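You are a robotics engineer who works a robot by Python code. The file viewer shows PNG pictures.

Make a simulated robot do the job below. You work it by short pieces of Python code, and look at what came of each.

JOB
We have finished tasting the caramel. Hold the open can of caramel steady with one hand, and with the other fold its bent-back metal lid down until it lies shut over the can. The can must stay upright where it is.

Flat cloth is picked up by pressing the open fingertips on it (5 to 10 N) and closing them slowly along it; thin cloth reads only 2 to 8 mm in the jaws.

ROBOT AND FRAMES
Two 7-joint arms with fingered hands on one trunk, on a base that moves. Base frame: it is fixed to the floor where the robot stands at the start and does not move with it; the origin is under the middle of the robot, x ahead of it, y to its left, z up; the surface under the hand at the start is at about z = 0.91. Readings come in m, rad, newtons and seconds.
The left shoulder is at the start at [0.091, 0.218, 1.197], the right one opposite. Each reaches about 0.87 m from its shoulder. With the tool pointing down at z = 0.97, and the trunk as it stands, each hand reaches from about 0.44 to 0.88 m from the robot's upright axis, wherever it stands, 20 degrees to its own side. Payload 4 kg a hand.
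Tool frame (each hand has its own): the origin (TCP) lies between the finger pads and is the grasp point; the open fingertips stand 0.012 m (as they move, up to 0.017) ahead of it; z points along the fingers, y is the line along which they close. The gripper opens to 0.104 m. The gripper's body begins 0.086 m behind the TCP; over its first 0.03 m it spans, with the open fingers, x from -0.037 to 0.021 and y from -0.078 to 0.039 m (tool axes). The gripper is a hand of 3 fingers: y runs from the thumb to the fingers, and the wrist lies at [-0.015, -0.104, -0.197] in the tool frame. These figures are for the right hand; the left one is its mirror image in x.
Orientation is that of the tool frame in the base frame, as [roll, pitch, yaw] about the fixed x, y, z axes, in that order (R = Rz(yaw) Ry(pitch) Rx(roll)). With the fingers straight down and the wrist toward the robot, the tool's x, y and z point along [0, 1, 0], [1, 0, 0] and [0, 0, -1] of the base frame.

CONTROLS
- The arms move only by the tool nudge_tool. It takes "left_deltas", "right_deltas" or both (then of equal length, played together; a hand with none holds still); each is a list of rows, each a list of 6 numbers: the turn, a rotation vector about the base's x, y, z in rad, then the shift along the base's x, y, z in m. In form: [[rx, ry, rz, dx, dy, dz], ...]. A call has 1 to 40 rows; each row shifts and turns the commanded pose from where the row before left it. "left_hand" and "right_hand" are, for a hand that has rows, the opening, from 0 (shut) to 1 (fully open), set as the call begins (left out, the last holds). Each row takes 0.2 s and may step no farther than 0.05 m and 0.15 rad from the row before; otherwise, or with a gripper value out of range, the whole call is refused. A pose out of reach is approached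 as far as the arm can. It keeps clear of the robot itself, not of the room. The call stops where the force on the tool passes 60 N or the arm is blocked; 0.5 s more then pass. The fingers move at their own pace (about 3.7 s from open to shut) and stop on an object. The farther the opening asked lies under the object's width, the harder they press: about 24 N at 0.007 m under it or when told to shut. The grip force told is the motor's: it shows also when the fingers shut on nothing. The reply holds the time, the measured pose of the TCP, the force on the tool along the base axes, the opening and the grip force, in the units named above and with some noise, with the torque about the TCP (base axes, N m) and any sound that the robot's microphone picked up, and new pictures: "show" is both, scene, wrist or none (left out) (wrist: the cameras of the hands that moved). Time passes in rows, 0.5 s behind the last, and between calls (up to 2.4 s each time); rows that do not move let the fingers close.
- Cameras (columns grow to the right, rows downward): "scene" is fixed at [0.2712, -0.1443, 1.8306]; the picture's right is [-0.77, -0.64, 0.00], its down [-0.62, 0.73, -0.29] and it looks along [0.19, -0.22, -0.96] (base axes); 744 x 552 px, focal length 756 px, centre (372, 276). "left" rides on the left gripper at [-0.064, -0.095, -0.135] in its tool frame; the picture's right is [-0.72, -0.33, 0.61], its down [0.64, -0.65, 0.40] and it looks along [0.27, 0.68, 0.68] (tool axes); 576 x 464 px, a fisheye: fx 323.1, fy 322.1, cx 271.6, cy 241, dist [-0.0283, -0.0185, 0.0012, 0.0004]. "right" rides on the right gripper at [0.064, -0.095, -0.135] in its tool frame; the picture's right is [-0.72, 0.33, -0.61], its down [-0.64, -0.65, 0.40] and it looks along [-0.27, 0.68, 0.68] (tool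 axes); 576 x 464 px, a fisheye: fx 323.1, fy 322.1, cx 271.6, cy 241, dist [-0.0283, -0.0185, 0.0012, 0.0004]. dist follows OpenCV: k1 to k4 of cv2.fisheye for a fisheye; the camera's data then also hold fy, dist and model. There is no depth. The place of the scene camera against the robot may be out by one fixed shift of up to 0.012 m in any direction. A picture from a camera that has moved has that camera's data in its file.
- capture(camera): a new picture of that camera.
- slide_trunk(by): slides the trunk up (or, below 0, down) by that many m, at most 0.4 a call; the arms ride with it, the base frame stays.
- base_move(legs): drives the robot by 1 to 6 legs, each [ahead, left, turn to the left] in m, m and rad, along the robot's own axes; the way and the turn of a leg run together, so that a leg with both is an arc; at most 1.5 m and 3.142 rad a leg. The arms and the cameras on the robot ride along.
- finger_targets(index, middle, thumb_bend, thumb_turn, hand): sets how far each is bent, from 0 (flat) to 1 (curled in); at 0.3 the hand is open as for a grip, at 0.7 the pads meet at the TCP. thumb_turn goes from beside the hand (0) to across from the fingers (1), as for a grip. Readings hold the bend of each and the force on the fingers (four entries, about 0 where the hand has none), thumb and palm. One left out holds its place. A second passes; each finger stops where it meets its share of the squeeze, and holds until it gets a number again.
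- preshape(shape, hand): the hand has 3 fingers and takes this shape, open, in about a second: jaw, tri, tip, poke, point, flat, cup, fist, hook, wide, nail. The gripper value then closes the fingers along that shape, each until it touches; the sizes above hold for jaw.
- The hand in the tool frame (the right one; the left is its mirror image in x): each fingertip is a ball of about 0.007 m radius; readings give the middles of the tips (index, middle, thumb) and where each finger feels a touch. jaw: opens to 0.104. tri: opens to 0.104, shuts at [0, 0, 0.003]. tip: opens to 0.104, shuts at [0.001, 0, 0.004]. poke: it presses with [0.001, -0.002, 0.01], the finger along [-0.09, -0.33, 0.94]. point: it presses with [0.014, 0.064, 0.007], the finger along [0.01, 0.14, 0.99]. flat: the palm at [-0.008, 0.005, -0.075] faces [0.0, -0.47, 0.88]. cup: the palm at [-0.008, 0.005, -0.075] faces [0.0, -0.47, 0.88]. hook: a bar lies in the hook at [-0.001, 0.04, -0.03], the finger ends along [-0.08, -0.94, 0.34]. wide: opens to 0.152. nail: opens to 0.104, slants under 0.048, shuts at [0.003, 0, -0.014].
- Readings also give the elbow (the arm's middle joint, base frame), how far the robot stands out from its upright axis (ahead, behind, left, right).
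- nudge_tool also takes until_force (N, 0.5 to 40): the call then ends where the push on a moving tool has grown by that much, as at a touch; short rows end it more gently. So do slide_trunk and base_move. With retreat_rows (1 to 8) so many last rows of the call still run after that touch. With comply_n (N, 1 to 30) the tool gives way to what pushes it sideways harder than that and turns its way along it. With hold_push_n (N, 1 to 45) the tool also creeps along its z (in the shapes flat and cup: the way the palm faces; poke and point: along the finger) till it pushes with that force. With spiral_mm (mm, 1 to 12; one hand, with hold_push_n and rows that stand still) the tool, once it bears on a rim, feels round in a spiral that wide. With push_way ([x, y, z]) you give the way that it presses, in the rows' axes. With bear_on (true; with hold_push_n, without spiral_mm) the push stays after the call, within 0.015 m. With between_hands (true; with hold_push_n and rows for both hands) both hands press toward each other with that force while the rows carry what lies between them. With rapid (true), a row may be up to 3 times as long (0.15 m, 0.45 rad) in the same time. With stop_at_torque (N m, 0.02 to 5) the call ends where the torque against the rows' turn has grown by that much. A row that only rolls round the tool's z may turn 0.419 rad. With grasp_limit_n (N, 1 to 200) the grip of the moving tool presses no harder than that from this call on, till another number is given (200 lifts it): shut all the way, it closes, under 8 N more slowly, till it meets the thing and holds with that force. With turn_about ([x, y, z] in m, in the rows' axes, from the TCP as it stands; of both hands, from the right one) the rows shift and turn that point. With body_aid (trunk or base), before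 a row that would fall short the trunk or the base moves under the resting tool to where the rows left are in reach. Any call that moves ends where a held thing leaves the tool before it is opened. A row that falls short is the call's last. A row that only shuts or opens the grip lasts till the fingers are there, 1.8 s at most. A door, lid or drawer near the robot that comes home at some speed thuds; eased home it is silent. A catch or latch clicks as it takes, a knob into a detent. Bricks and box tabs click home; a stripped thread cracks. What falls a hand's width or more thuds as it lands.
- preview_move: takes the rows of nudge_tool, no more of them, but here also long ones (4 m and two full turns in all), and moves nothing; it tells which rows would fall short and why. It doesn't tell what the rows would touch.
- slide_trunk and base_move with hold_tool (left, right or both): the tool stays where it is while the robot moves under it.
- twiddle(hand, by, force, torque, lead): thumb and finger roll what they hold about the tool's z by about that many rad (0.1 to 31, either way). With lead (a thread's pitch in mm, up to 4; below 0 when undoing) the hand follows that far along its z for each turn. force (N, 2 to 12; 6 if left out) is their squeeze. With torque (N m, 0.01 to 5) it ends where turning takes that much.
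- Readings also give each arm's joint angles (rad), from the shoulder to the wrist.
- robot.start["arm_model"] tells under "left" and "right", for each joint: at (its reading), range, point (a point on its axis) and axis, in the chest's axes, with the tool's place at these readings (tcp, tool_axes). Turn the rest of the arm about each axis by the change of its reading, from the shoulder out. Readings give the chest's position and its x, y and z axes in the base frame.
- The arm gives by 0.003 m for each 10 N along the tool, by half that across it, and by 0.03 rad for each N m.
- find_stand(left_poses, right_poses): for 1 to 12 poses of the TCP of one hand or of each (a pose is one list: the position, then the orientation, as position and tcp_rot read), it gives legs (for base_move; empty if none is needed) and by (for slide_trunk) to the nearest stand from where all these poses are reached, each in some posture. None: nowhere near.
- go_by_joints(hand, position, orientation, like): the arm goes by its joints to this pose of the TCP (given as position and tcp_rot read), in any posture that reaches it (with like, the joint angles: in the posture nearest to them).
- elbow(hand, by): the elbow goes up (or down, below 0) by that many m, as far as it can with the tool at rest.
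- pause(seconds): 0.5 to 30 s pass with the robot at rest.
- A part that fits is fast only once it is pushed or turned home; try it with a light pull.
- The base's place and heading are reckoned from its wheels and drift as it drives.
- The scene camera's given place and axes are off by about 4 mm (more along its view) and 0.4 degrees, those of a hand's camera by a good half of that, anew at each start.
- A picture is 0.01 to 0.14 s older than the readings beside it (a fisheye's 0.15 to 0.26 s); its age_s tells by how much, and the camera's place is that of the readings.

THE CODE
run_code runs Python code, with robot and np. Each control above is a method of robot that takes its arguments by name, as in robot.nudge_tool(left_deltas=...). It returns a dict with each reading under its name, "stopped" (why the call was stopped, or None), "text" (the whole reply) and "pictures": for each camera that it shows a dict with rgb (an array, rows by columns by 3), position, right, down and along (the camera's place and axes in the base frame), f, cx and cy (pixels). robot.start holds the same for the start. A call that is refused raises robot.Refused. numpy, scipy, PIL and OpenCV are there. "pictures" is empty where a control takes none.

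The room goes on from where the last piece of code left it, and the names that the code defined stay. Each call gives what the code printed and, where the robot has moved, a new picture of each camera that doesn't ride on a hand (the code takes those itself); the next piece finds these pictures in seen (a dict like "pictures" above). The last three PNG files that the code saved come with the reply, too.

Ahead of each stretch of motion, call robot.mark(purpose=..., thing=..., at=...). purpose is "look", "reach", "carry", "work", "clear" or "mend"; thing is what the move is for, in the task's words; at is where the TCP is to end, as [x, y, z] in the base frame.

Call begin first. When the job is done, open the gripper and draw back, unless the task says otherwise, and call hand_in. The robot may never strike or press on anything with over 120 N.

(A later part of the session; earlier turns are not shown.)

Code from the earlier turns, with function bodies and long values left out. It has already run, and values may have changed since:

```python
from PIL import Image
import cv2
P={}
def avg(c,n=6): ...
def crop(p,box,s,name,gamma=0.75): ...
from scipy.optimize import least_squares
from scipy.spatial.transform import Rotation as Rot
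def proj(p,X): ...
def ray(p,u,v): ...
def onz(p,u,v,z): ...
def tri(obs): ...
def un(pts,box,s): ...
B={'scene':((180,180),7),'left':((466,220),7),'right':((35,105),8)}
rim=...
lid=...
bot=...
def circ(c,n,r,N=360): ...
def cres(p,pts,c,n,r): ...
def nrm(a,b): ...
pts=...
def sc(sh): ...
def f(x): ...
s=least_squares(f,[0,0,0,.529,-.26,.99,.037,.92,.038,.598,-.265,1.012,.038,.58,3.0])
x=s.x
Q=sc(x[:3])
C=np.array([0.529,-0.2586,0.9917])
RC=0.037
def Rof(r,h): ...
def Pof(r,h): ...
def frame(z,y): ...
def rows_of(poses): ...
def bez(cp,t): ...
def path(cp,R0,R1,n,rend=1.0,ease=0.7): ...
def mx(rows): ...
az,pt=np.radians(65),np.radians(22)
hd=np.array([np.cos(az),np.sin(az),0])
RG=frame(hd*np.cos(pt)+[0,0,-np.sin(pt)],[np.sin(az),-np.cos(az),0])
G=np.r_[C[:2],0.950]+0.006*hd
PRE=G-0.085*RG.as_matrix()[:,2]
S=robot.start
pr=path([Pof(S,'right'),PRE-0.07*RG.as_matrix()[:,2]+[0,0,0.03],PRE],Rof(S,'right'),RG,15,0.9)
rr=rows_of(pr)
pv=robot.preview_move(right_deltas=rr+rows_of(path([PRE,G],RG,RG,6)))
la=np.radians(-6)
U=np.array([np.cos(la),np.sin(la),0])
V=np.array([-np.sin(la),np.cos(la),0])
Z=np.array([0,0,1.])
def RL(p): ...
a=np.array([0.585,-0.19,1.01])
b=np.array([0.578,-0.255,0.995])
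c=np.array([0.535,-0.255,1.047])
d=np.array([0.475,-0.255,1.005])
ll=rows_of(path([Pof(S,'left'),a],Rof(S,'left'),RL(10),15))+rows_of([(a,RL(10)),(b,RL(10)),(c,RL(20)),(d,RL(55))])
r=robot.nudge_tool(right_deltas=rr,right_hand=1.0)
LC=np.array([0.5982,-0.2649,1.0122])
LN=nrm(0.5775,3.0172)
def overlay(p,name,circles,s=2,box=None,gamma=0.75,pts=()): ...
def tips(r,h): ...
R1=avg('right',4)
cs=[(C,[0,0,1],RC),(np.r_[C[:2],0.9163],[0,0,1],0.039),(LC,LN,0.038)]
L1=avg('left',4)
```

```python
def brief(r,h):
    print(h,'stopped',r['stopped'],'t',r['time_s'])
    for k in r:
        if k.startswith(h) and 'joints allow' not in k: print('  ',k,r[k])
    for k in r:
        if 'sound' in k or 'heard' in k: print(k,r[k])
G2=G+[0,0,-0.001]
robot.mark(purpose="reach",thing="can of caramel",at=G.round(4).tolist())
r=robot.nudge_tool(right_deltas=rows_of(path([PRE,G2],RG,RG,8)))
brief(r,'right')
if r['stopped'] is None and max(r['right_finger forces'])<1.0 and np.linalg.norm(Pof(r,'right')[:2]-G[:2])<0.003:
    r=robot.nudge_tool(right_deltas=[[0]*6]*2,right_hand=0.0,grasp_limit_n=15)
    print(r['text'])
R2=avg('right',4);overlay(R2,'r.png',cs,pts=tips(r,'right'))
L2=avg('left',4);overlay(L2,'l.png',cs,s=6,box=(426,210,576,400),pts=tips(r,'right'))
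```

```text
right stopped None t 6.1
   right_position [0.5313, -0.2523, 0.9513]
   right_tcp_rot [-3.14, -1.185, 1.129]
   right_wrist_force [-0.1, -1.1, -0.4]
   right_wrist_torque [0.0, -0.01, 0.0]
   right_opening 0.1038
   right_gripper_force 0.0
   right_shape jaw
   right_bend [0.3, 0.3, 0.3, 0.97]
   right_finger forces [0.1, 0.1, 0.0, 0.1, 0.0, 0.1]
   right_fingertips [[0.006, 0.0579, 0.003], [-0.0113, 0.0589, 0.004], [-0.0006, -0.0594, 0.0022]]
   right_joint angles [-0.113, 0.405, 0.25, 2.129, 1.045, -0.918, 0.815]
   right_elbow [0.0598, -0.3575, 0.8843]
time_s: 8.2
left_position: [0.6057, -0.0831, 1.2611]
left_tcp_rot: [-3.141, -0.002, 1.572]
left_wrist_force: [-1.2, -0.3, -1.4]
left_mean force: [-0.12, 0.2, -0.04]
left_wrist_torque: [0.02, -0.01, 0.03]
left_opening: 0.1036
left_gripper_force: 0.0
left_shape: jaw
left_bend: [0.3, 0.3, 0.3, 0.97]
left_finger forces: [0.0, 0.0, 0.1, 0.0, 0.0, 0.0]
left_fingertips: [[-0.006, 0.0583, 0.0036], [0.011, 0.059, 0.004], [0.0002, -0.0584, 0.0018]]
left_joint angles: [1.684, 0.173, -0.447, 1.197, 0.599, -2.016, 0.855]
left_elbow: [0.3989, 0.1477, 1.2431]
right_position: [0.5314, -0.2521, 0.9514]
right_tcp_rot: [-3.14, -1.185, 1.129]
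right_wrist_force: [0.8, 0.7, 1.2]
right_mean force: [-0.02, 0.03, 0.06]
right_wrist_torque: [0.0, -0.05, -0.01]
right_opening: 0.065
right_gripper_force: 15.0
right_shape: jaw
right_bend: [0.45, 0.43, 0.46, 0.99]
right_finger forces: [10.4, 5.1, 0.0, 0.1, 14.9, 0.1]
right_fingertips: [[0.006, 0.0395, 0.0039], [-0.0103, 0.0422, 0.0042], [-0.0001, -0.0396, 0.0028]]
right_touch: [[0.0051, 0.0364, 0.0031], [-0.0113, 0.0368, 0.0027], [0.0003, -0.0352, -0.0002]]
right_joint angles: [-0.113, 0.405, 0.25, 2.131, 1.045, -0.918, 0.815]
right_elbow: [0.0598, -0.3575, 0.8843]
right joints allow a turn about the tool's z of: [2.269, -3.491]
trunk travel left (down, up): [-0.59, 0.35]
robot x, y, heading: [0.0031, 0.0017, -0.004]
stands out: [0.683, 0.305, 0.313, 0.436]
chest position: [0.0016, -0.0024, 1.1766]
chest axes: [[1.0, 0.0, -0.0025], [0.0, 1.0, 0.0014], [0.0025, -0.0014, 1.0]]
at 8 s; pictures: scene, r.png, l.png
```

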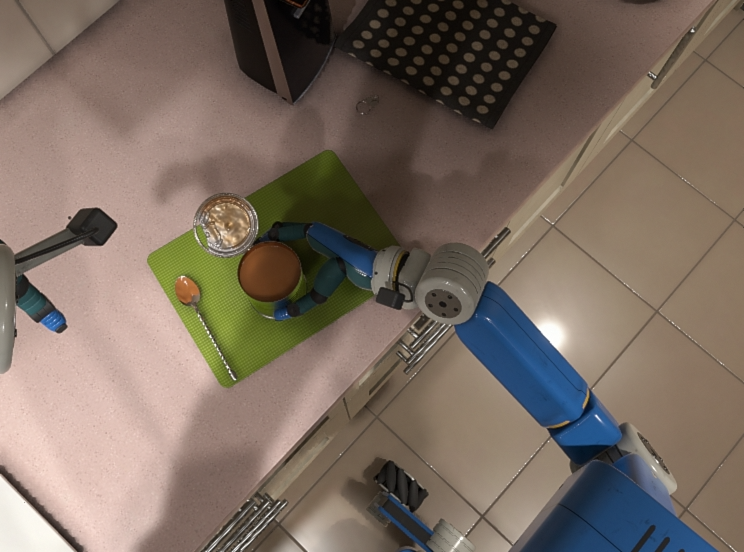

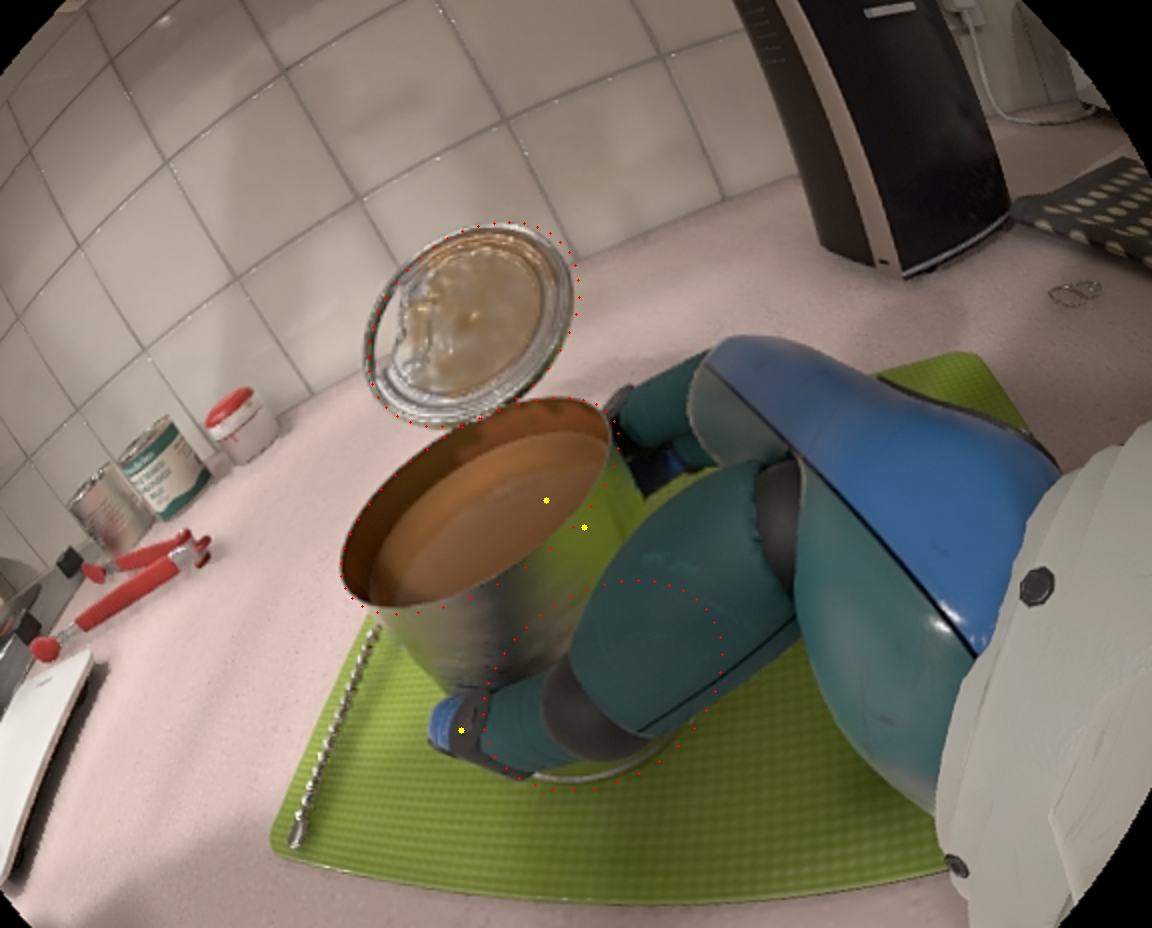

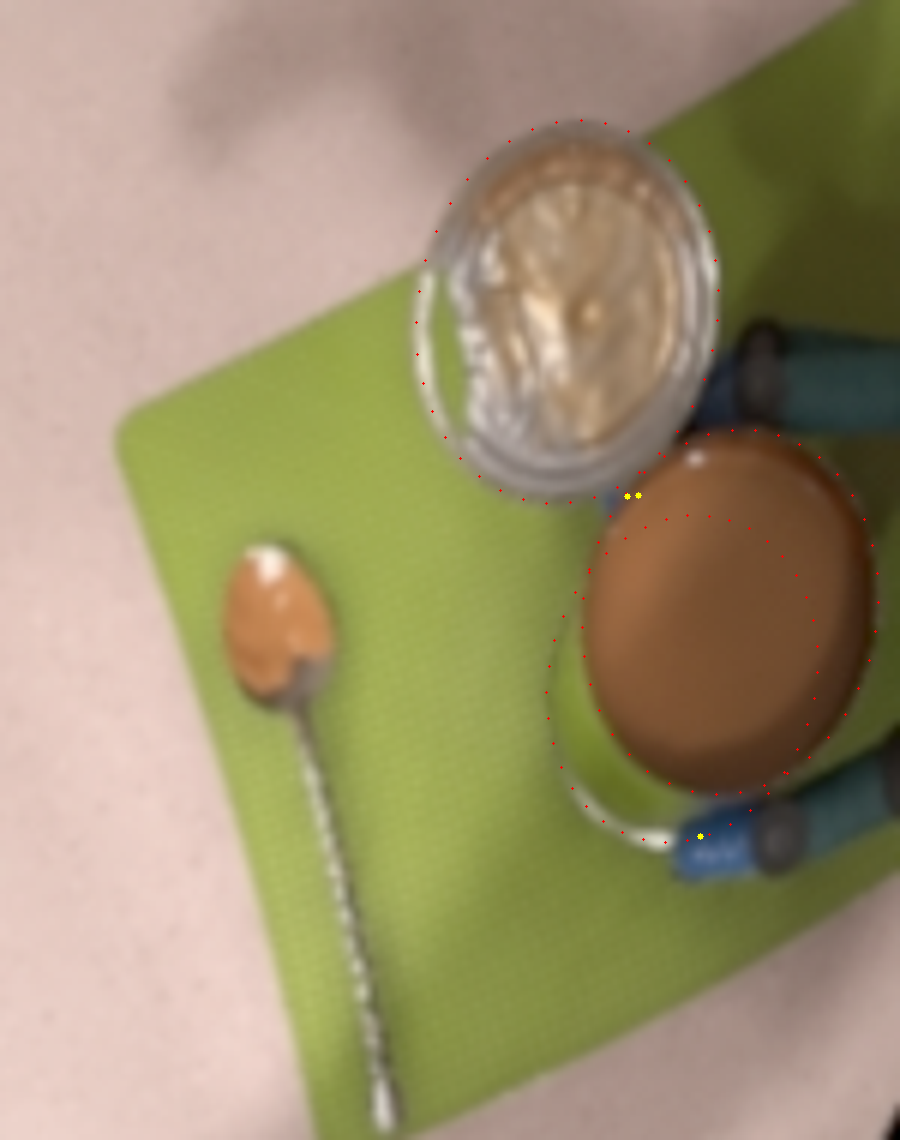

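```python
robot.mark(purpose="reach",thing="lid of the can",at=[0.60,-0.205,1.005])
r=robot.finger_targets(index=0.55,middle=0.55,thumb_bend=0.1,thumb_turn=0.0,hand='left')
brief(r,'left')
L3=avg('left',4);overlay(L3,'l.png',cs,pts=tips(r,'left'))
crop(R2,(155,100,325,315),5,'r2.png')
crop(R1,(115,165,235,345),6,'r1.png')
```

```text
left stopped None t 10.2
   left_position [0.6038, -0.0822, 1.2621]
   left_tcp_rot [-3.141, -0.002, 1.571]
   left_wrist_force [0.6, 0.5, -0.1]
   left_mean force [-0.1, -0.08, -0.07]
   left_wrist_torque [-0.02, 0.02, -0.02]
   left_opening 0.1038
   left_gripper_force 0.0
   left_shape fingers
   left_bend [0.55, 0.55, 0.12, 0.54]
   left_finger forces [0.0, 0.0, 0.1, 0.1, 0.0, 0.0]
   left_fingertips [[-0.0066, 0.026, 0.0042], [0.0107, 0.0265, 0.0043], [-0.0675, -0.0711, -0.025]]
   left_joint angles [1.684, 0.175, -0.443, 1.206, 0.6, -2.023, 0.857]
   left_elbow [0.3989, 0.1477, 1.2431]
at 10 s; pictures: scene, l.png, r2.png, r1.png
```

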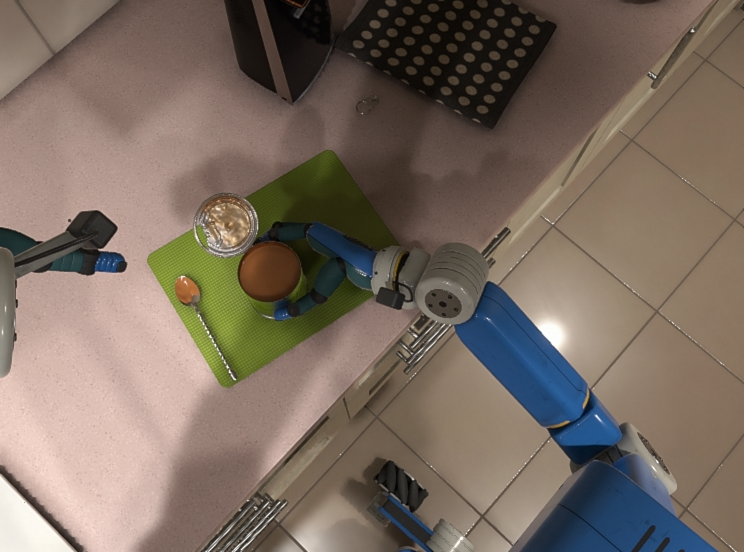

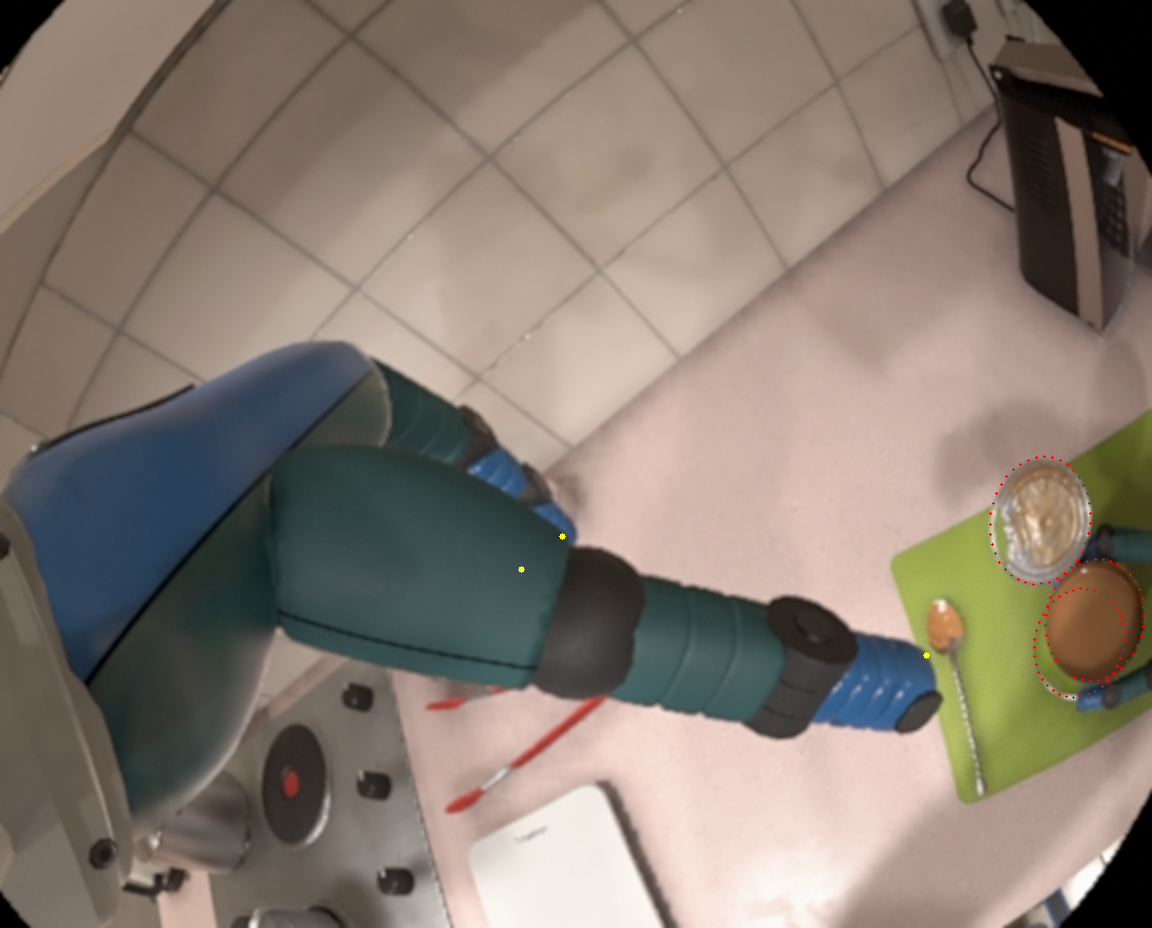

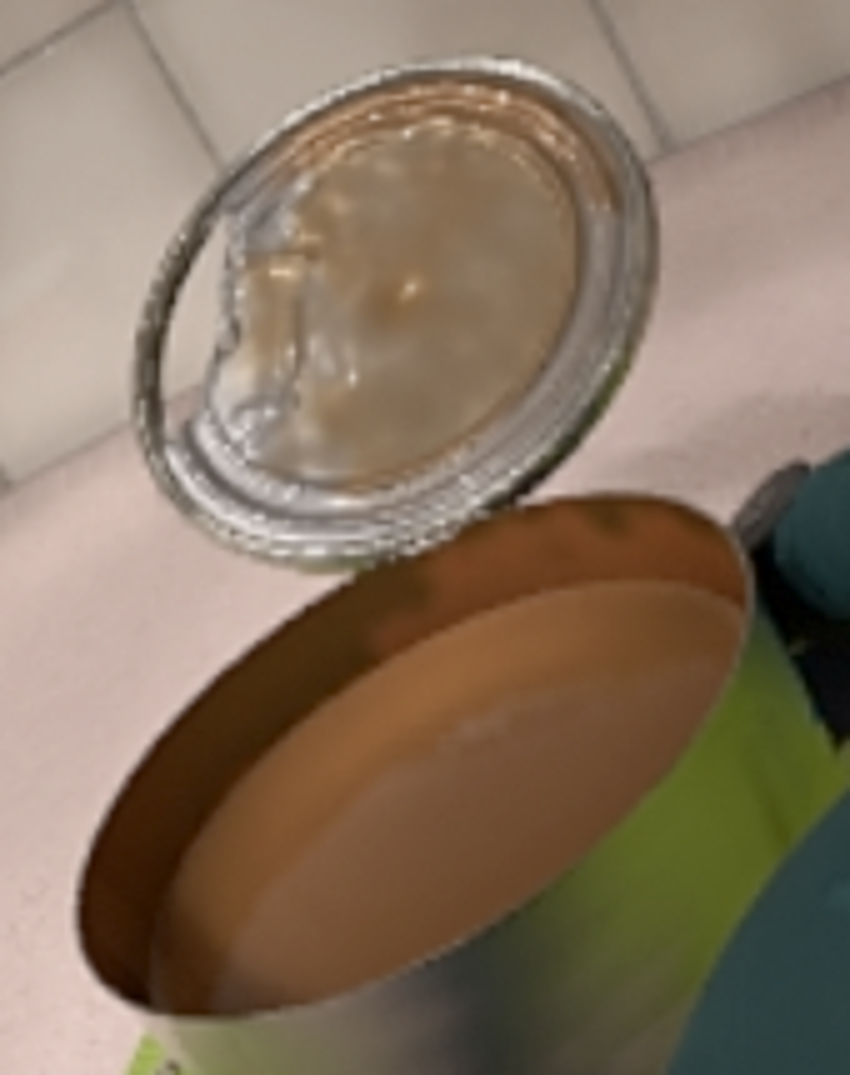

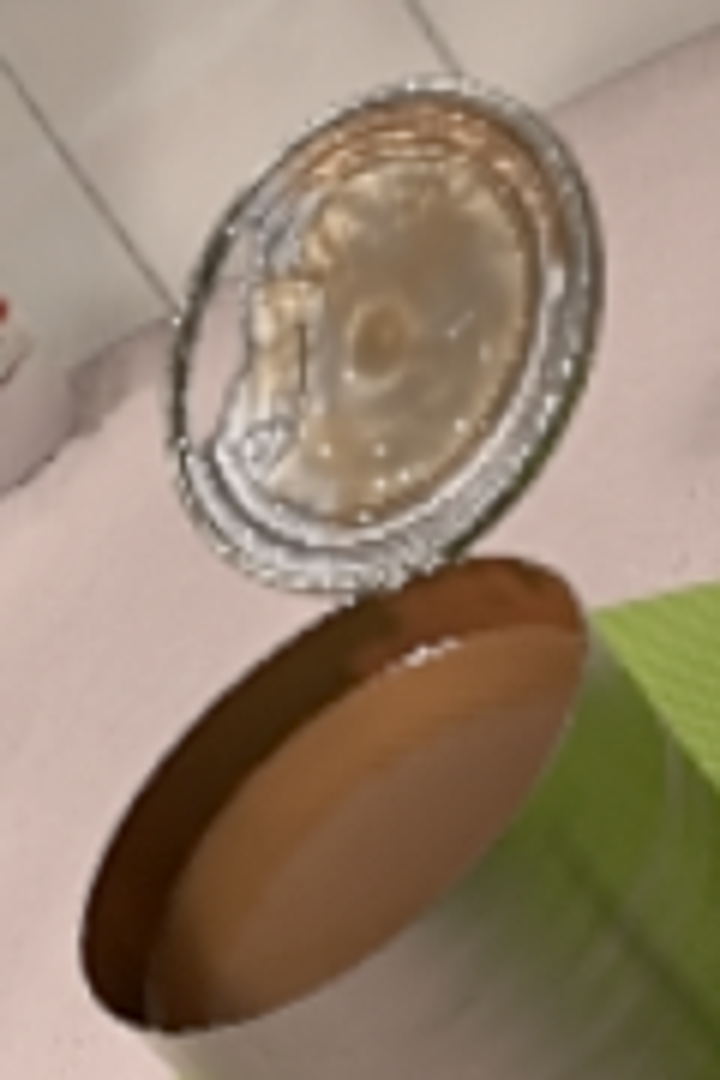

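```python
r=robot.capture(camera='left');brief(r,'left')
Q2=dict(Q);Q2['R1']=R1;Q2['R2']=R2
B['R2']=((155,100),5);B['R1']=((115,165),6)
rim['R2']=[(600,492),(690,505),(745,560),(750,625),(700,735),(600,845),(480,935),(330,1000),(200,1018),(110,990),(77,915),(120,790),(220,670),(330,592)]
lid['R2']=[(480,56),(570,80),(635,145),(660,245),(635,365),(560,470),(330,573),(230,552),(160,490),(131,390),(160,275),(235,170),(350,88)]
rim['R1']=[(500,557),(560,575),(588,630),(565,725),(490,840),(380,950),(260,1015),(170,1033),(100,1005),(80,945),(115,830),(200,712),(300,628)]
lid['R1']=[(440,75),(520,100),(585,175),(606,280),(585,400),(520,505),(330,596),(240,575),(185,510),(166,400),(195,270),(270,160),(350,102)]
W={'scene':.5,'left':.7,'right':.7,'R1':1,'R2':1}
def f(x):
    o=[]
    for c in Q2:
        o+=[W[c]*cres(Q2[c],un(rim[c],*B[c]),x[:3],[0,0,1],x[3]),W[c]*cres(Q2[c],un(lid[c],*B[c]),x[4:7],nrm(x[8],x[9]),x[7])]
    return np.concatenate(o)
s=least_squares(f,np.r_[C,RC,LC,.038,.58,3.0]);x=s.x
print(x.round(4),np.degrees(x[8:]),np.std(s.fun),'az',np.degrees(np.arctan2(x[5]-x[1],x[4]-x[0])))
FIT=x.copy()
Image.fromarray(r['pictures']['left']['rgb']).save('l.png')
```

```text
Traceback (most recent call last):
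  File "code9", line 2, in <module>
    r=robot.capture(camera='left');brief(r,'left')
                                   ~~~~~^^^^^^^^^^
  File "code7", line 3, in brief
    print(h,'stopped',r['stopped'],'t',r['time_s'])
                                       ~^^^^^^^^^^
KeyError: 'time_s'
at 10 s; pictures: none, as the robot has not moved
```

```python
print(robot.preview_move(left_deltas=[[0]*6])['text'])
Q2=dict(Q);Q2['R1']=R1;Q2['R2']=R2
B['R2']=((155,100),5);B['R1']=((115,165),6)
rim['R2']=[(600,492),(690,505),(745,560),(750,625),(700,735),(600,845),(480,935),(330,1000),(200,1018),(110,990),(77,915),(120,790),(220,670),(330,592)]
lid['R2']=[(480,56),(570,80),(635,145),(660,245),(635,365),(560,470),(330,573),(230,552),(160,490),(131,390),(160,275),(235,170),(350,88)]
rim['R1']=[(500,557),(560,575),(588,630),(565,725),(490,840),(380,950),(260,1015),(170,1033),(100,1005),(80,945),(115,830),(200,712),(300,628)]
lid['R1']=[(440,75),(520,100),(585,175),(606,280),(585,400),(520,505),(330,596),(240,575),(185,510),(166,400),(195,270),(270,160),(350,102)]
W={'scene':.5,'left':.7,'right':.7,'R1':1,'R2':1}
def f(x):
    o=[]
    for c in Q2:
        o+=[W[c]*cres(Q2[c],un(rim[c],*B[c]),x[:3],[0,0,1],x[3]),W[c]*cres(Q2[c],un(lid[c],*B[c]),x[4:7],nrm(x[8],x[9]),x[7])]
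    return np.concatenate(o)
s=least_squares(f,np.r_[C,RC,LC,.038,.58,3.0]);x=s.x
print(x.round(4),np.degrees(x[8:]),np.std(s.fun),'az',np.degrees(np.arctan2(x[5]-x[1],x[4]-x[0])))
FIT=x.copy()
```

```text
every row is in reach
left fingertips at the last pose, as now bent (base frame): [[0.632, -0.088, 1.259], [0.631, -0.071, 1.259], [0.534, -0.149, 1.288]]
[ 0.5293 -0.2586  0.9927  0.0364  0.5981 -0.2645  1.0124  0.038   0.6162
  3.0696] [ 35.30536683 175.87542921] 0.598053862137328 az -4.8458699190078995
at 10 s; pictures: scene
```

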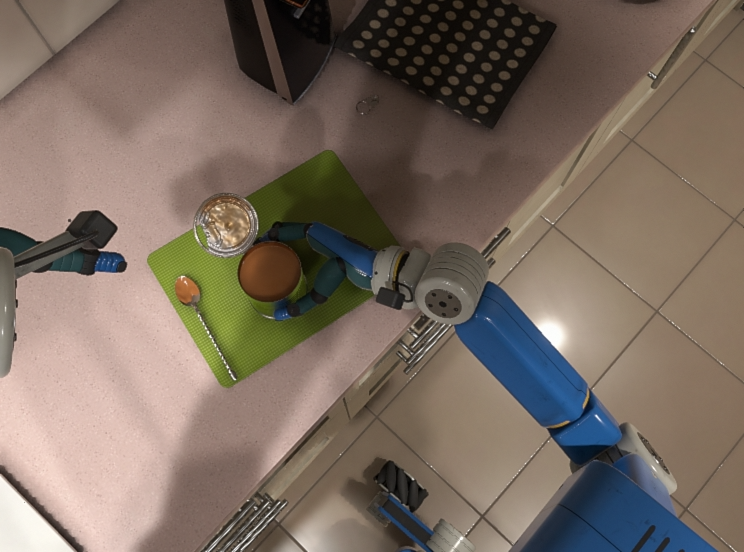

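```python
C=FIT[:3].copy();C[2]=0.9922;RC=0.0365
la=np.radians(-4.8);U=np.array([np.cos(la),np.sin(la),0]);V=np.array([-np.sin(la),np.cos(la),0])
H=C+RC*U
TI=np.array([-0.0066,0.026,0.0042]);TM=np.array([0.0107,0.0265,0.0043]);TH=np.array([-0.0675,-0.0711,-0.025])
def RLL(yaw,p,roll): return Rot.from_euler('z',yaw,degrees=True)*RL(p)*Rot.from_euler('z',roll,degrees=True)
def ori(th):
    s=np.clip((th-35)/(170-35),0,1);s=0.5*s+0.5*(3*s*s-2*s**3)
    return RLL(-22-8*s,9+36*s,-12*(1-s))
def en(th):
    t=np.radians(th);return np.cos(t)*U+np.sin(t)*Z,-np.sin(t)*U+np.cos(t)*Z
def pose(th,r=0.053,v=0.001,off=0.009):
    R=ori(th);e,n=en(th);m=(TI+TM)/2
    lead=np.hypot(R.apply(TI-m)@n,0.002)
    return (H+r*e+v*V-(off+lead)*n-R.apply(m),R)
camR=R2['position'];shL=np.array([0.09,0.218,1.197])
for th in [20,35,60,90,120,150,165,180]:
    p,R=pose(th);e,n=en(th)
    w=p+R.apply([0.015,-0.104,-0.197])
    print(th,p.round(3),'idx',(p+R.apply(TI)).round(3),'mid',(p+R.apply(TM)).round(3),'d.n',(R.apply([0.09,-0.15,0.98])@n).round(2),'thumb',(p+R.apply(TH)).round(3),'th-cam',np.linalg.norm(p+R.apply(TH)-camR).round(3),'cam-cam',np.linalg.norm(p+R.apply([-0.064,-0.095,-0.135])-camR).round(3),'wrist',w.round(3),np.linalg.norm(w-shL).round(3))
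p20,R20=pose(20)
LPRE=p20+0.06*V+0.006*U+0.004*Z
L0=(Pof(S,'left'),Rof(S,'left'))
pl=path([L0[0],LPRE+0.05*V+0.05*Z,LPRE],L0[1],R20,17,0.92)
ll=rows_of(pl);print(LPRE,mx(ll))
print([ (p+R.apply([0.015,-0.104,-0.197])).round(2).tolist() for p,R in pl[::2]])
print(robot.preview_move(left_deltas=ll+rows_of([pl[-1]]+[pose(t) for t in range(20,181,16)]))['text'])
```

```text
20 [ 0.6   -0.251  1.003] idx [ 0.622 -0.267  1.003] mid [ 0.62  -0.263  0.986] d.n -0.02 thumb [ 0.556 -0.215  1.086] th-cam 0.178 cam-cam 0.269 wrist [ 0.594 -0.031  1.04 ] 0.583
35 [ 0.597 -0.251  1.018] idx [ 0.619 -0.267  1.018] mid [ 0.617 -0.263  1.001] d.n 0.12 thumb [ 0.553 -0.215  1.102] th-cam 0.178 cam-cam 0.27 wrist [ 0.59  -0.031  1.055] 0.577
60 [ 0.582 -0.25   1.039] idx [ 0.604 -0.266  1.04 ] mid [ 0.603 -0.261  1.023] d.n 0.3 thumb [ 0.534 -0.218  1.122] th-cam 0.167 cam-cam 0.263 wrist [ 0.579 -0.032  1.09 ] 0.559
90 [ 0.555 -0.247  1.052] idx [ 0.576 -0.265  1.053] mid [ 0.578 -0.258  1.037] d.n 0.52 thumb [ 0.499 -0.222  1.132] th-cam 0.144 cam-cam 0.247 wrist [ 0.555 -0.037  1.127] 0.535
120 [ 0.528 -0.244  1.05 ] idx [ 0.547 -0.263  1.051] mid [ 0.552 -0.255  1.037] d.n 0.73 thumb [ 0.463 -0.225  1.124] th-cam 0.117 cam-cam 0.227 wrist [ 0.53  -0.045  1.15 ] 0.514
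150 [ 0.506 -0.242  1.035] idx [ 0.524 -0.262  1.037] mid [ 0.53  -0.253  1.024] d.n 0.85 thumb [ 0.433 -0.225  1.104] th-cam 0.094 cam-cam 0.205 wrist [ 0.507 -0.054  1.156] 0.499
165 [ 0.498 -0.241  1.025] idx [ 0.515 -0.262  1.026] mid [ 0.522 -0.252  1.014] d.n 0.84 thumb [ 0.423 -0.224  1.091] th-cam 0.086 cam-cam 0.195 wrist [ 0.498 -0.057  1.152] 0.494
180 [ 0.492 -0.24   1.012] idx [ 0.509 -0.261  1.014] mid [ 0.517 -0.251  1.002] d.n 0.76 thumb [ 0.417 -0.224  1.078] th-cam 0.081 cam-cam 0.187 wrist [ 0.492 -0.058  1.141] 0.491
[ 0.61098354 -0.1919544   1.00653909] (np.float64(0.124), np.float64(0.025))
[[0.5, -0.07, 1.46], [0.51, -0.06, 1.43], [0.52, -0.03, 1.39], [0.54, -0.01, 1.33], [0.56, 0.02, 1.26], [0.58, 0.03, 1.19], [0.59, 0.04, 1.12], [0.6, 0.04, 1.07], [0.6, 0.03, 1.05]]
every row is in reach
left fingertips at the last pose, as now bent (base frame): [[0.51, -0.26, 1.015], [0.516, -0.25, 1.003], [0.416, -0.223, 1.078]]
at 10 s; pictures: scene
```

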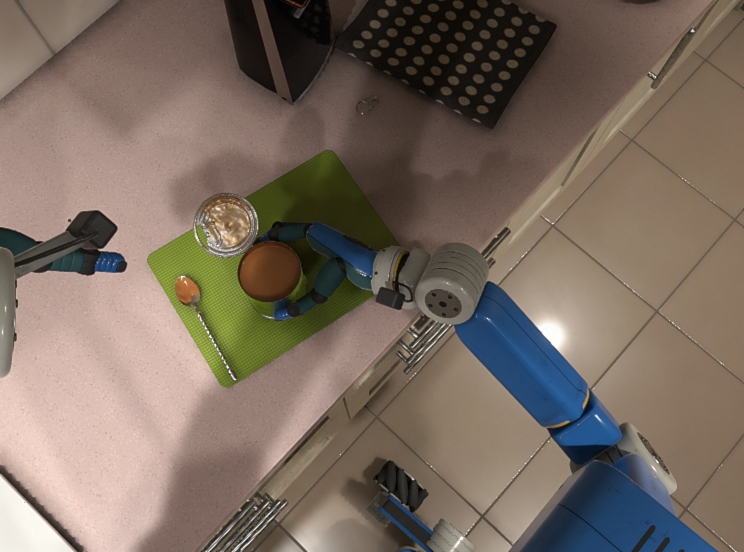

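```python
robot.mark(purpose="reach",thing="lid of the can",at=p20.round(4).tolist())
r=robot.nudge_tool(left_deltas=ll)
brief(r,'left');brief(r,'right')
print('cmd',LPRE,'tips',tips(r,'left').round(4))
LC=FIT[4:7];LN=nrm(*FIT[8:])
cs=[(C,[0,0,1],RC),(LC,LN,0.038)]
R3=avg('right',3);overlay(R3,'r.png',cs,pts=tips(r,'left'))
L3=avg('left',3);overlay(L3,'l.png',cs,pts=tips(r,'left'))
```

```text
left stopped None t 14.0
   left_position [0.6088, -0.1907, 1.0066]
   left_tcp_rot [-2.236, 1.315, 2.027]
   left_wrist_force [-0.1, 0.4, -0.5]
   left_wrist_torque [-0.02, 0.02, 0.04]
   left_opening 0.1375
   left_gripper_force 0.2
   left_shape fingers
   left_bend [0.55, 0.55, 0.14, 0.0]
   left_finger forces [0.0, 0.1, 0.0, 0.0, 0.0, 0.1]
   left_fingertips [[-0.0066, 0.026, 0.0042], [0.0107, 0.0265, 0.0043], [-0.1087, -0.042, -0.0872]]
   left_joint angles [0.871, 0.145, -0.506, 1.182, 1.553, -0.862, 0.667]
   left_elbow [0.3432, 0.2135, 0.9878]
right stopped None t 14.0
   right_position [0.5313, -0.2523, 0.9515]
   right_tcp_rot [-3.14, -1.185, 1.129]
   right_wrist_force [-0.5, 0.6, 1.1]
   right_wrist_torque [0.01, 0.02, 0.02]
   right_opening 0.0647
   right_gripper_force 15.2
   right_shape jaw
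   right_bend [0.45, 0.43, 0.46, 0.99]
   right_finger forces [10.5, 5.1, 0.0, 0.0, 14.9, 0.1]
   right_fingertips [[0.006, 0.0395, 0.0039], [-0.0103, 0.0422, 0.0042], [-0.0001, -0.0396, 0.0028]]
   right_touch [[0.0048, 0.0358, 0.0031], [-0.0109, 0.0371, 0.0026], [0.0003, -0.0353, -0.0002]]
   right_joint angles [-0.112, 0.407, 0.253, 2.133, 1.047, -0.922, 0.819]
   right_elbow [0.0626, -0.358, 0.8836]
cmd [ 0.61098354 -0.1919544   1.00653909] tips [[ 0.6308 -0.2066  1.0072]
 [ 0.6293 -0.203   0.9903]
 [ 0.6222 -0.1211  1.1337]]
at 14 s; pictures: scene, r.png, l.png
```

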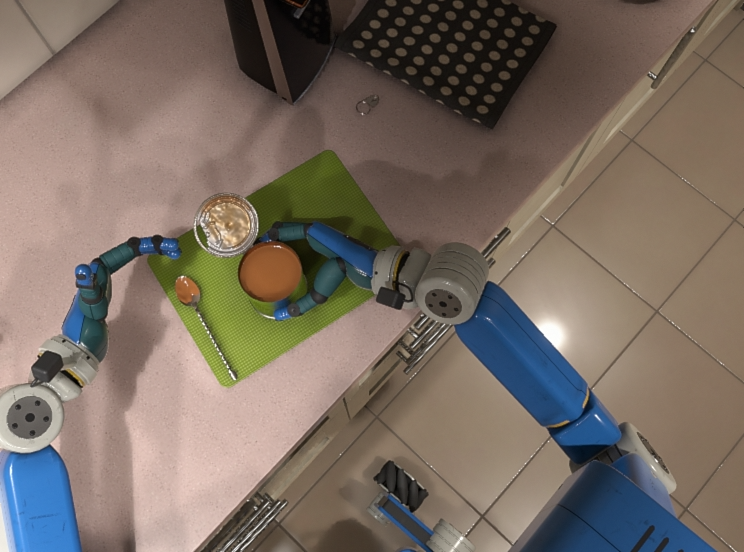

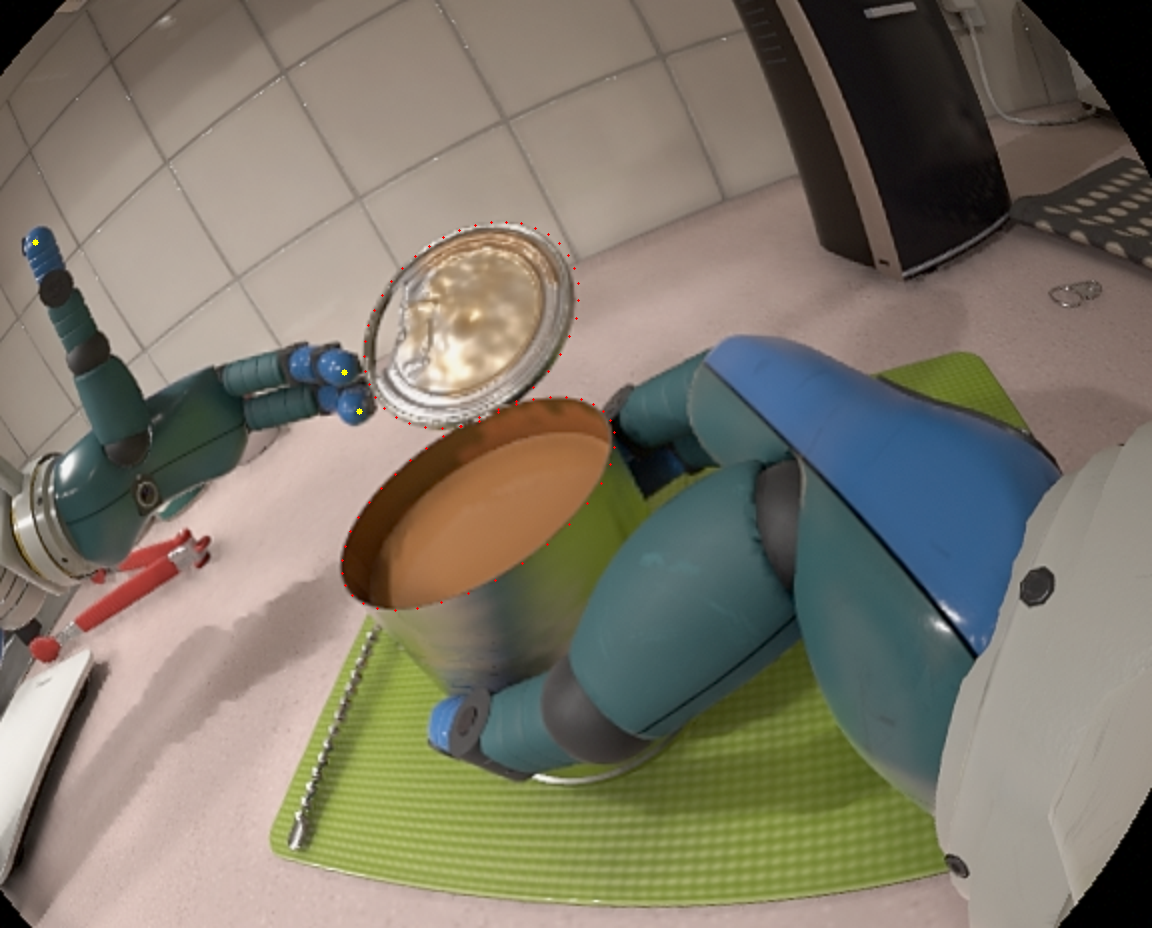

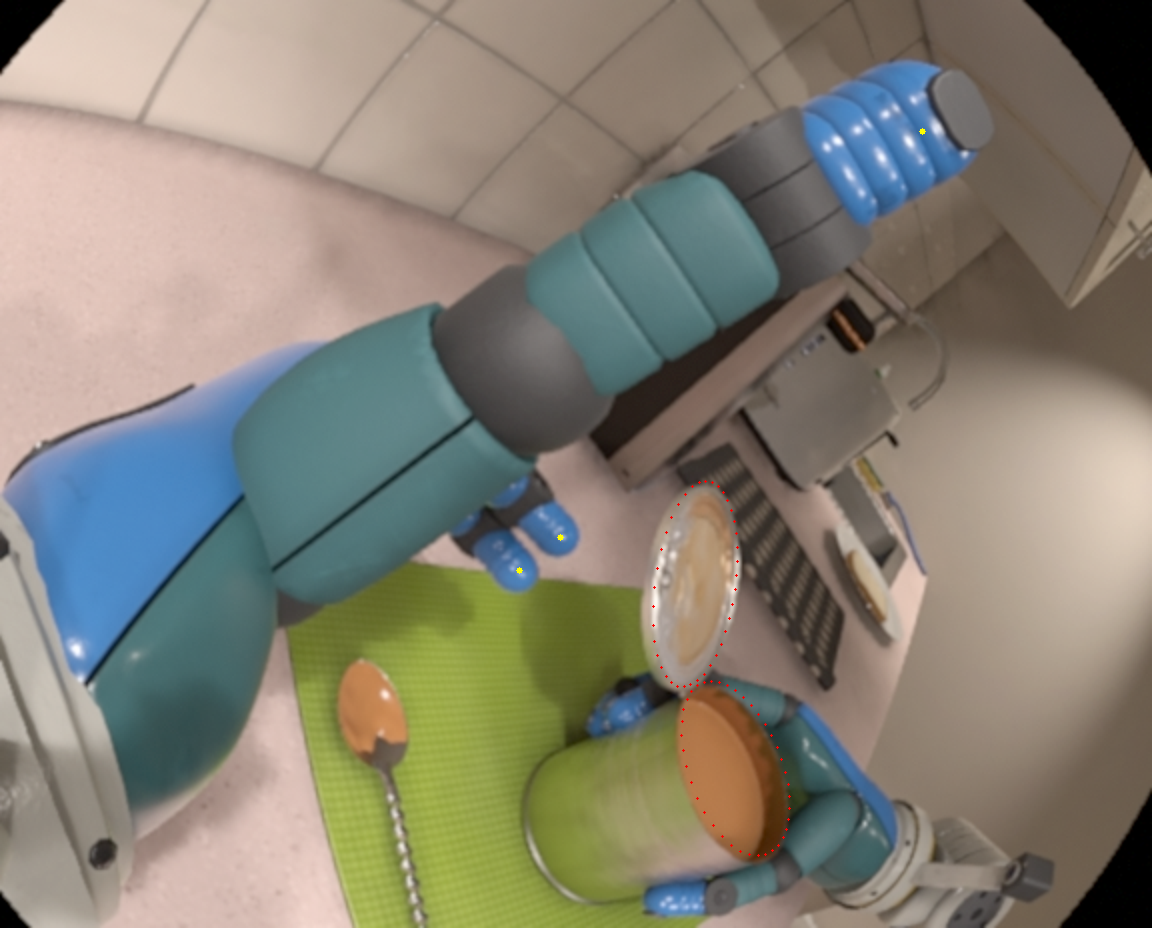

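```python
cur=(Pof(r,'left'),R20)
p28=pose(28)
ins=path([cur[0],pose(16)[0]+0.004*V,p28[0]],R20,p28[1],6,ease=0.5)
r=robot.nudge_tool(left_deltas=rows_of(ins))
brief(r,'left')
if r['stopped'] is None and max(r['left_finger forces'])<2 and np.linalg.norm(Pof(r,'left')-p28[0])<0.005:
    ths=list(np.linspace(28,168,29))+[172,175,177.5,179.5]
    sw=[pose(t) for t in ths];print(mx(rows_of(sw)))
    robot.mark(purpose="work",thing="lid of the can",at=sw[-1][0].round(4).tolist())
    r=robot.nudge_tool(left_deltas=rows_of(sw),until_force=12)
    print(r['text']);print('cmd',sw[-1][0],'tips',tips(r,'left').round(4))
R4=avg('right',3);overlay(R4,'r.png',cs[:1],pts=tips(r,'left'))
L4=avg('left',3);overlay(L4,'l.png',cs[:1],pts=tips(r,'left'))
```

```text
left stopped None t 15.5
   left_position [0.5994, -0.2519, 1.0133]
   left_tcp_rot [-2.222, 1.31, 2.039]
   left_wrist_force [-1.0, 0.1, -0.5]
   left_wrist_torque [-0.03, 0.02, 0.01]
   left_opening 0.1379
   left_gripper_force 0.0
   left_shape fingers
   left_bend [0.55, 0.55, 0.13, 0.0]
   left_finger forces [0.0, 0.0, 0.1, 0.0, 0.0, 0.1]
   left_fingertips [[-0.0066, 0.026, 0.0042], [0.0107, 0.0265, 0.0043], [-0.1087, -0.042, -0.0872]]
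   left_joint angles [0.941, 0.031, -0.541, 1.084, 1.499, -0.794, 0.695]
   left_elbow [0.347, 0.1721, 1.0039]
(np.float64(0.032), np.float64(0.005))
time_s: 22.5
left_position: [0.4941, -0.2395, 1.0151]
left_tcp_rot: [3.131, 0.79, 0.961]
left_wrist_force: [1.3, 0.4, 3.0]
left_wrist_torque: [-0.07, -0.08, 0.04]
left_opening: 0.1387
left_gripper_force: 1.5
left_shape: fingers
left_bend: [0.54, 0.55, 0.1, 0.0]
left_finger forces: [0.0, 3.3, 0.0, 0.0, 0.1, 0.1]
left_fingertips: [[-0.0066, 0.026, 0.0042], [0.0108, 0.0273, 0.0034], [-0.1082, -0.043, -0.0884]]
left_touch: [-, [0.0144, 0.0258, 0.0121], -]
left_joint angles: [1.068, 0.264, -0.85, 1.597, 1.134, -0.958, 0.935]
left_elbow: [0.3756, 0.2313, 1.0458]
right_position: [0.531, -0.2524, 0.9514]
right_tcp_rot: [-3.141, -1.184, 1.13]
right_wrist_force: [0.2, 0.5, 0.4]
right_wrist_torque: [0.02, 0.03, -0.02]
right_opening: 0.0651
right_gripper_force: 15.2
right_shape: jaw
right_bend: [0.45, 0.43, 0.46, 0.99]
right_finger forces: [9.5, 5.6, 0.0, 0.1, 15.0, 0.0]
right_fingertips: [[0.006, 0.0395, 0.0039], [-0.0103, 0.0422, 0.0042], [-0.0001, -0.0396, 0.0028]]
right_touch: [[0.0057, 0.0363, 0.0027], [-0.0121, 0.0373, 0.0035], [0.0, -0.0342, -0.0002]]
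right_joint angles: [-0.112, 0.407, 0.253, 2.133, 1.045, -0.922, 0.82]
right_elbow: [0.0626, -0.358, 0.8836]
left joints allow a turn about the tool's z of: [1.745, -1.92]
trunk travel left (down, up): [-0.59, 0.35]
robot x, y, heading: [0.0031, 0.0017, -0.004]
stands out: [0.585, 0.305, 0.302, 0.437]
chest position: [0.0015, -0.0018, 1.1745]
chest axes: [[1.0, 0.0, -0.0019], [0.0, 1.0, 0.0012], [0.0019, -0.0012, 1.0]]
heard: thud
cmd [ 0.49244216 -0.23999985  1.01255822] tips [[ 0.5112 -0.2605  1.017 ]
 [ 0.5196 -0.2507  1.0052]
 [ 0.4502 -0.2256  1.1539]]
at 22 s; pictures: scene, r.png, l.png
```

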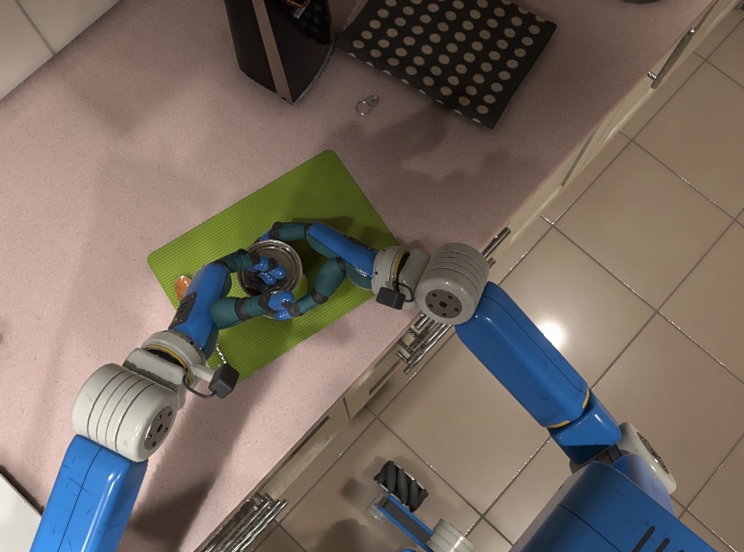

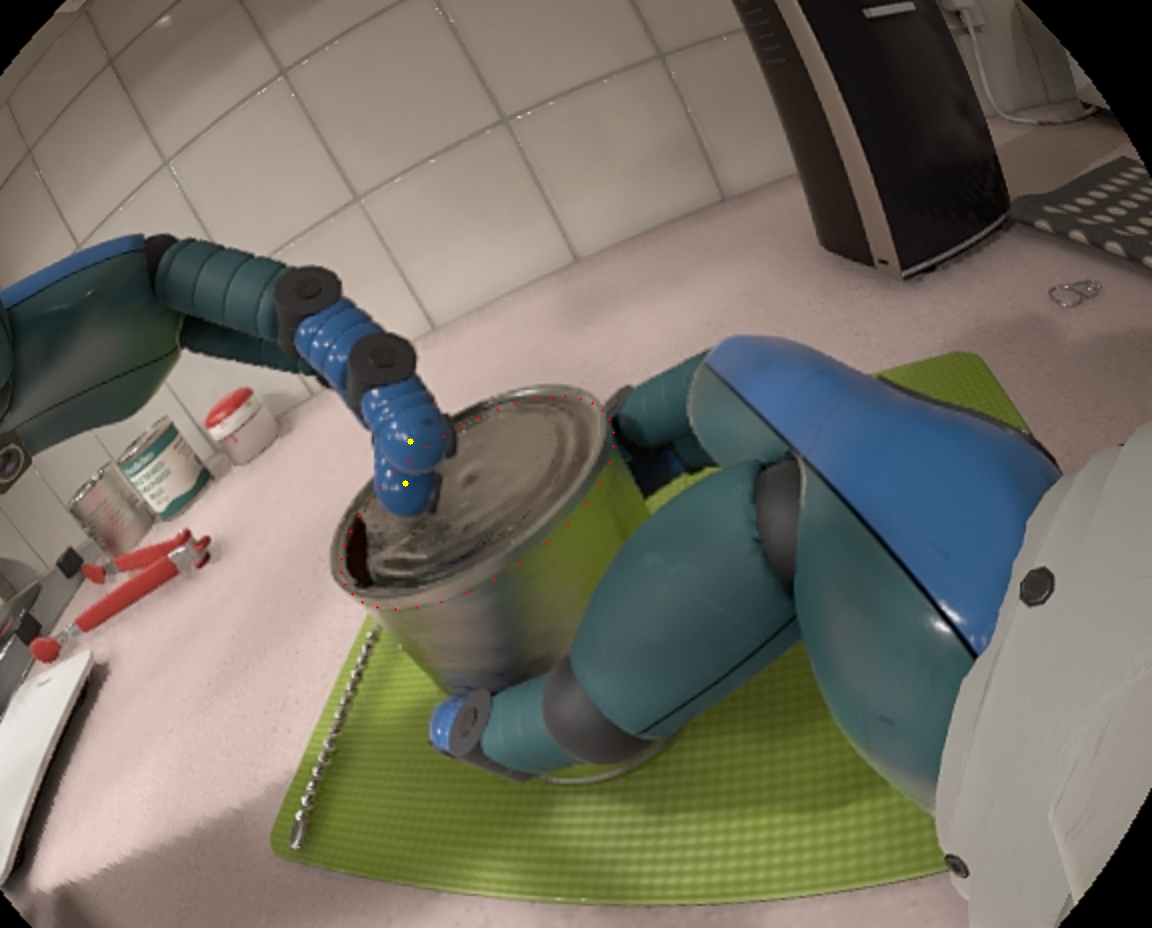

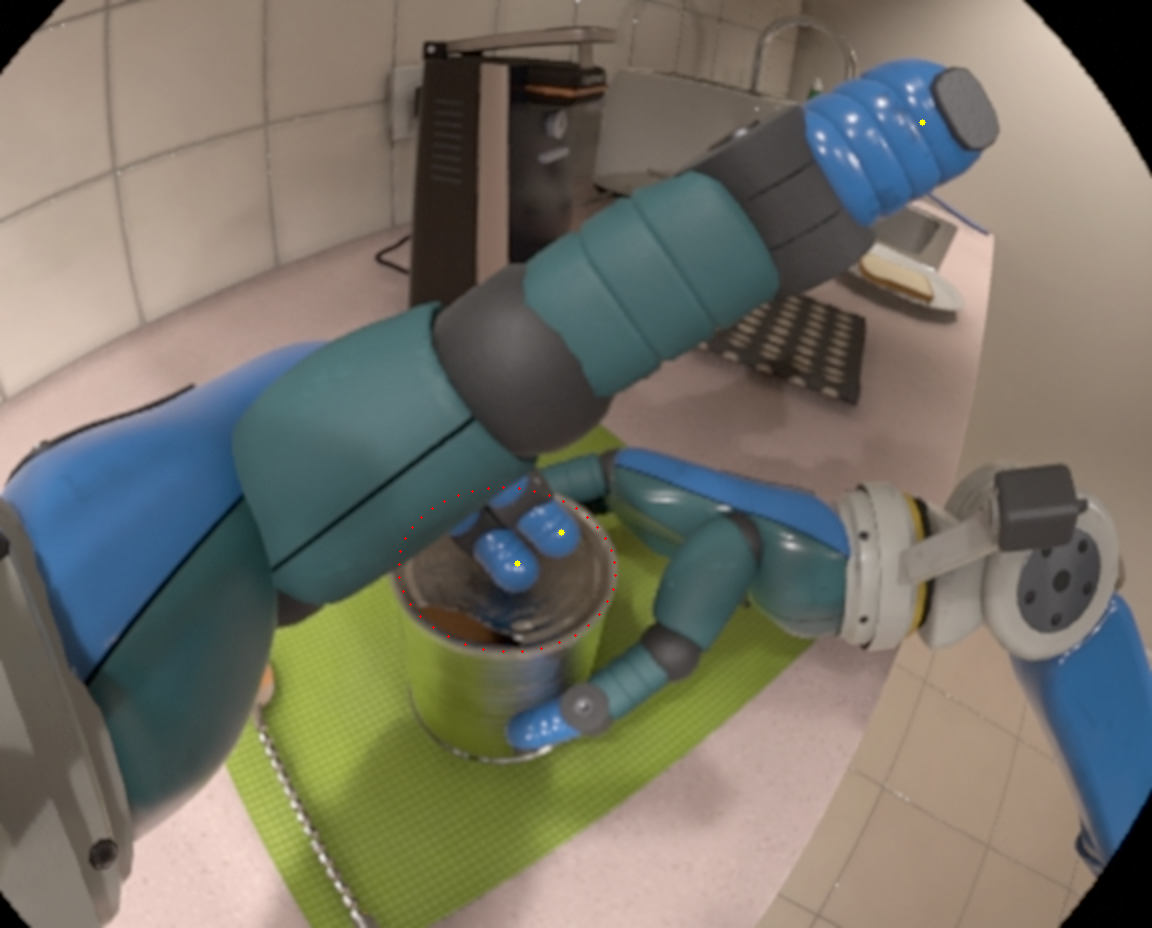

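```python
crop(R4,(155,180,325,330),6,'r4.png');crop(R3,(155,180,325,330),6,'r3.png');crop(L4,(185,235,325,390),6,'l4.png')
```

```text
at 22 s; pictures: r4.png, r3.png, l4.png
```

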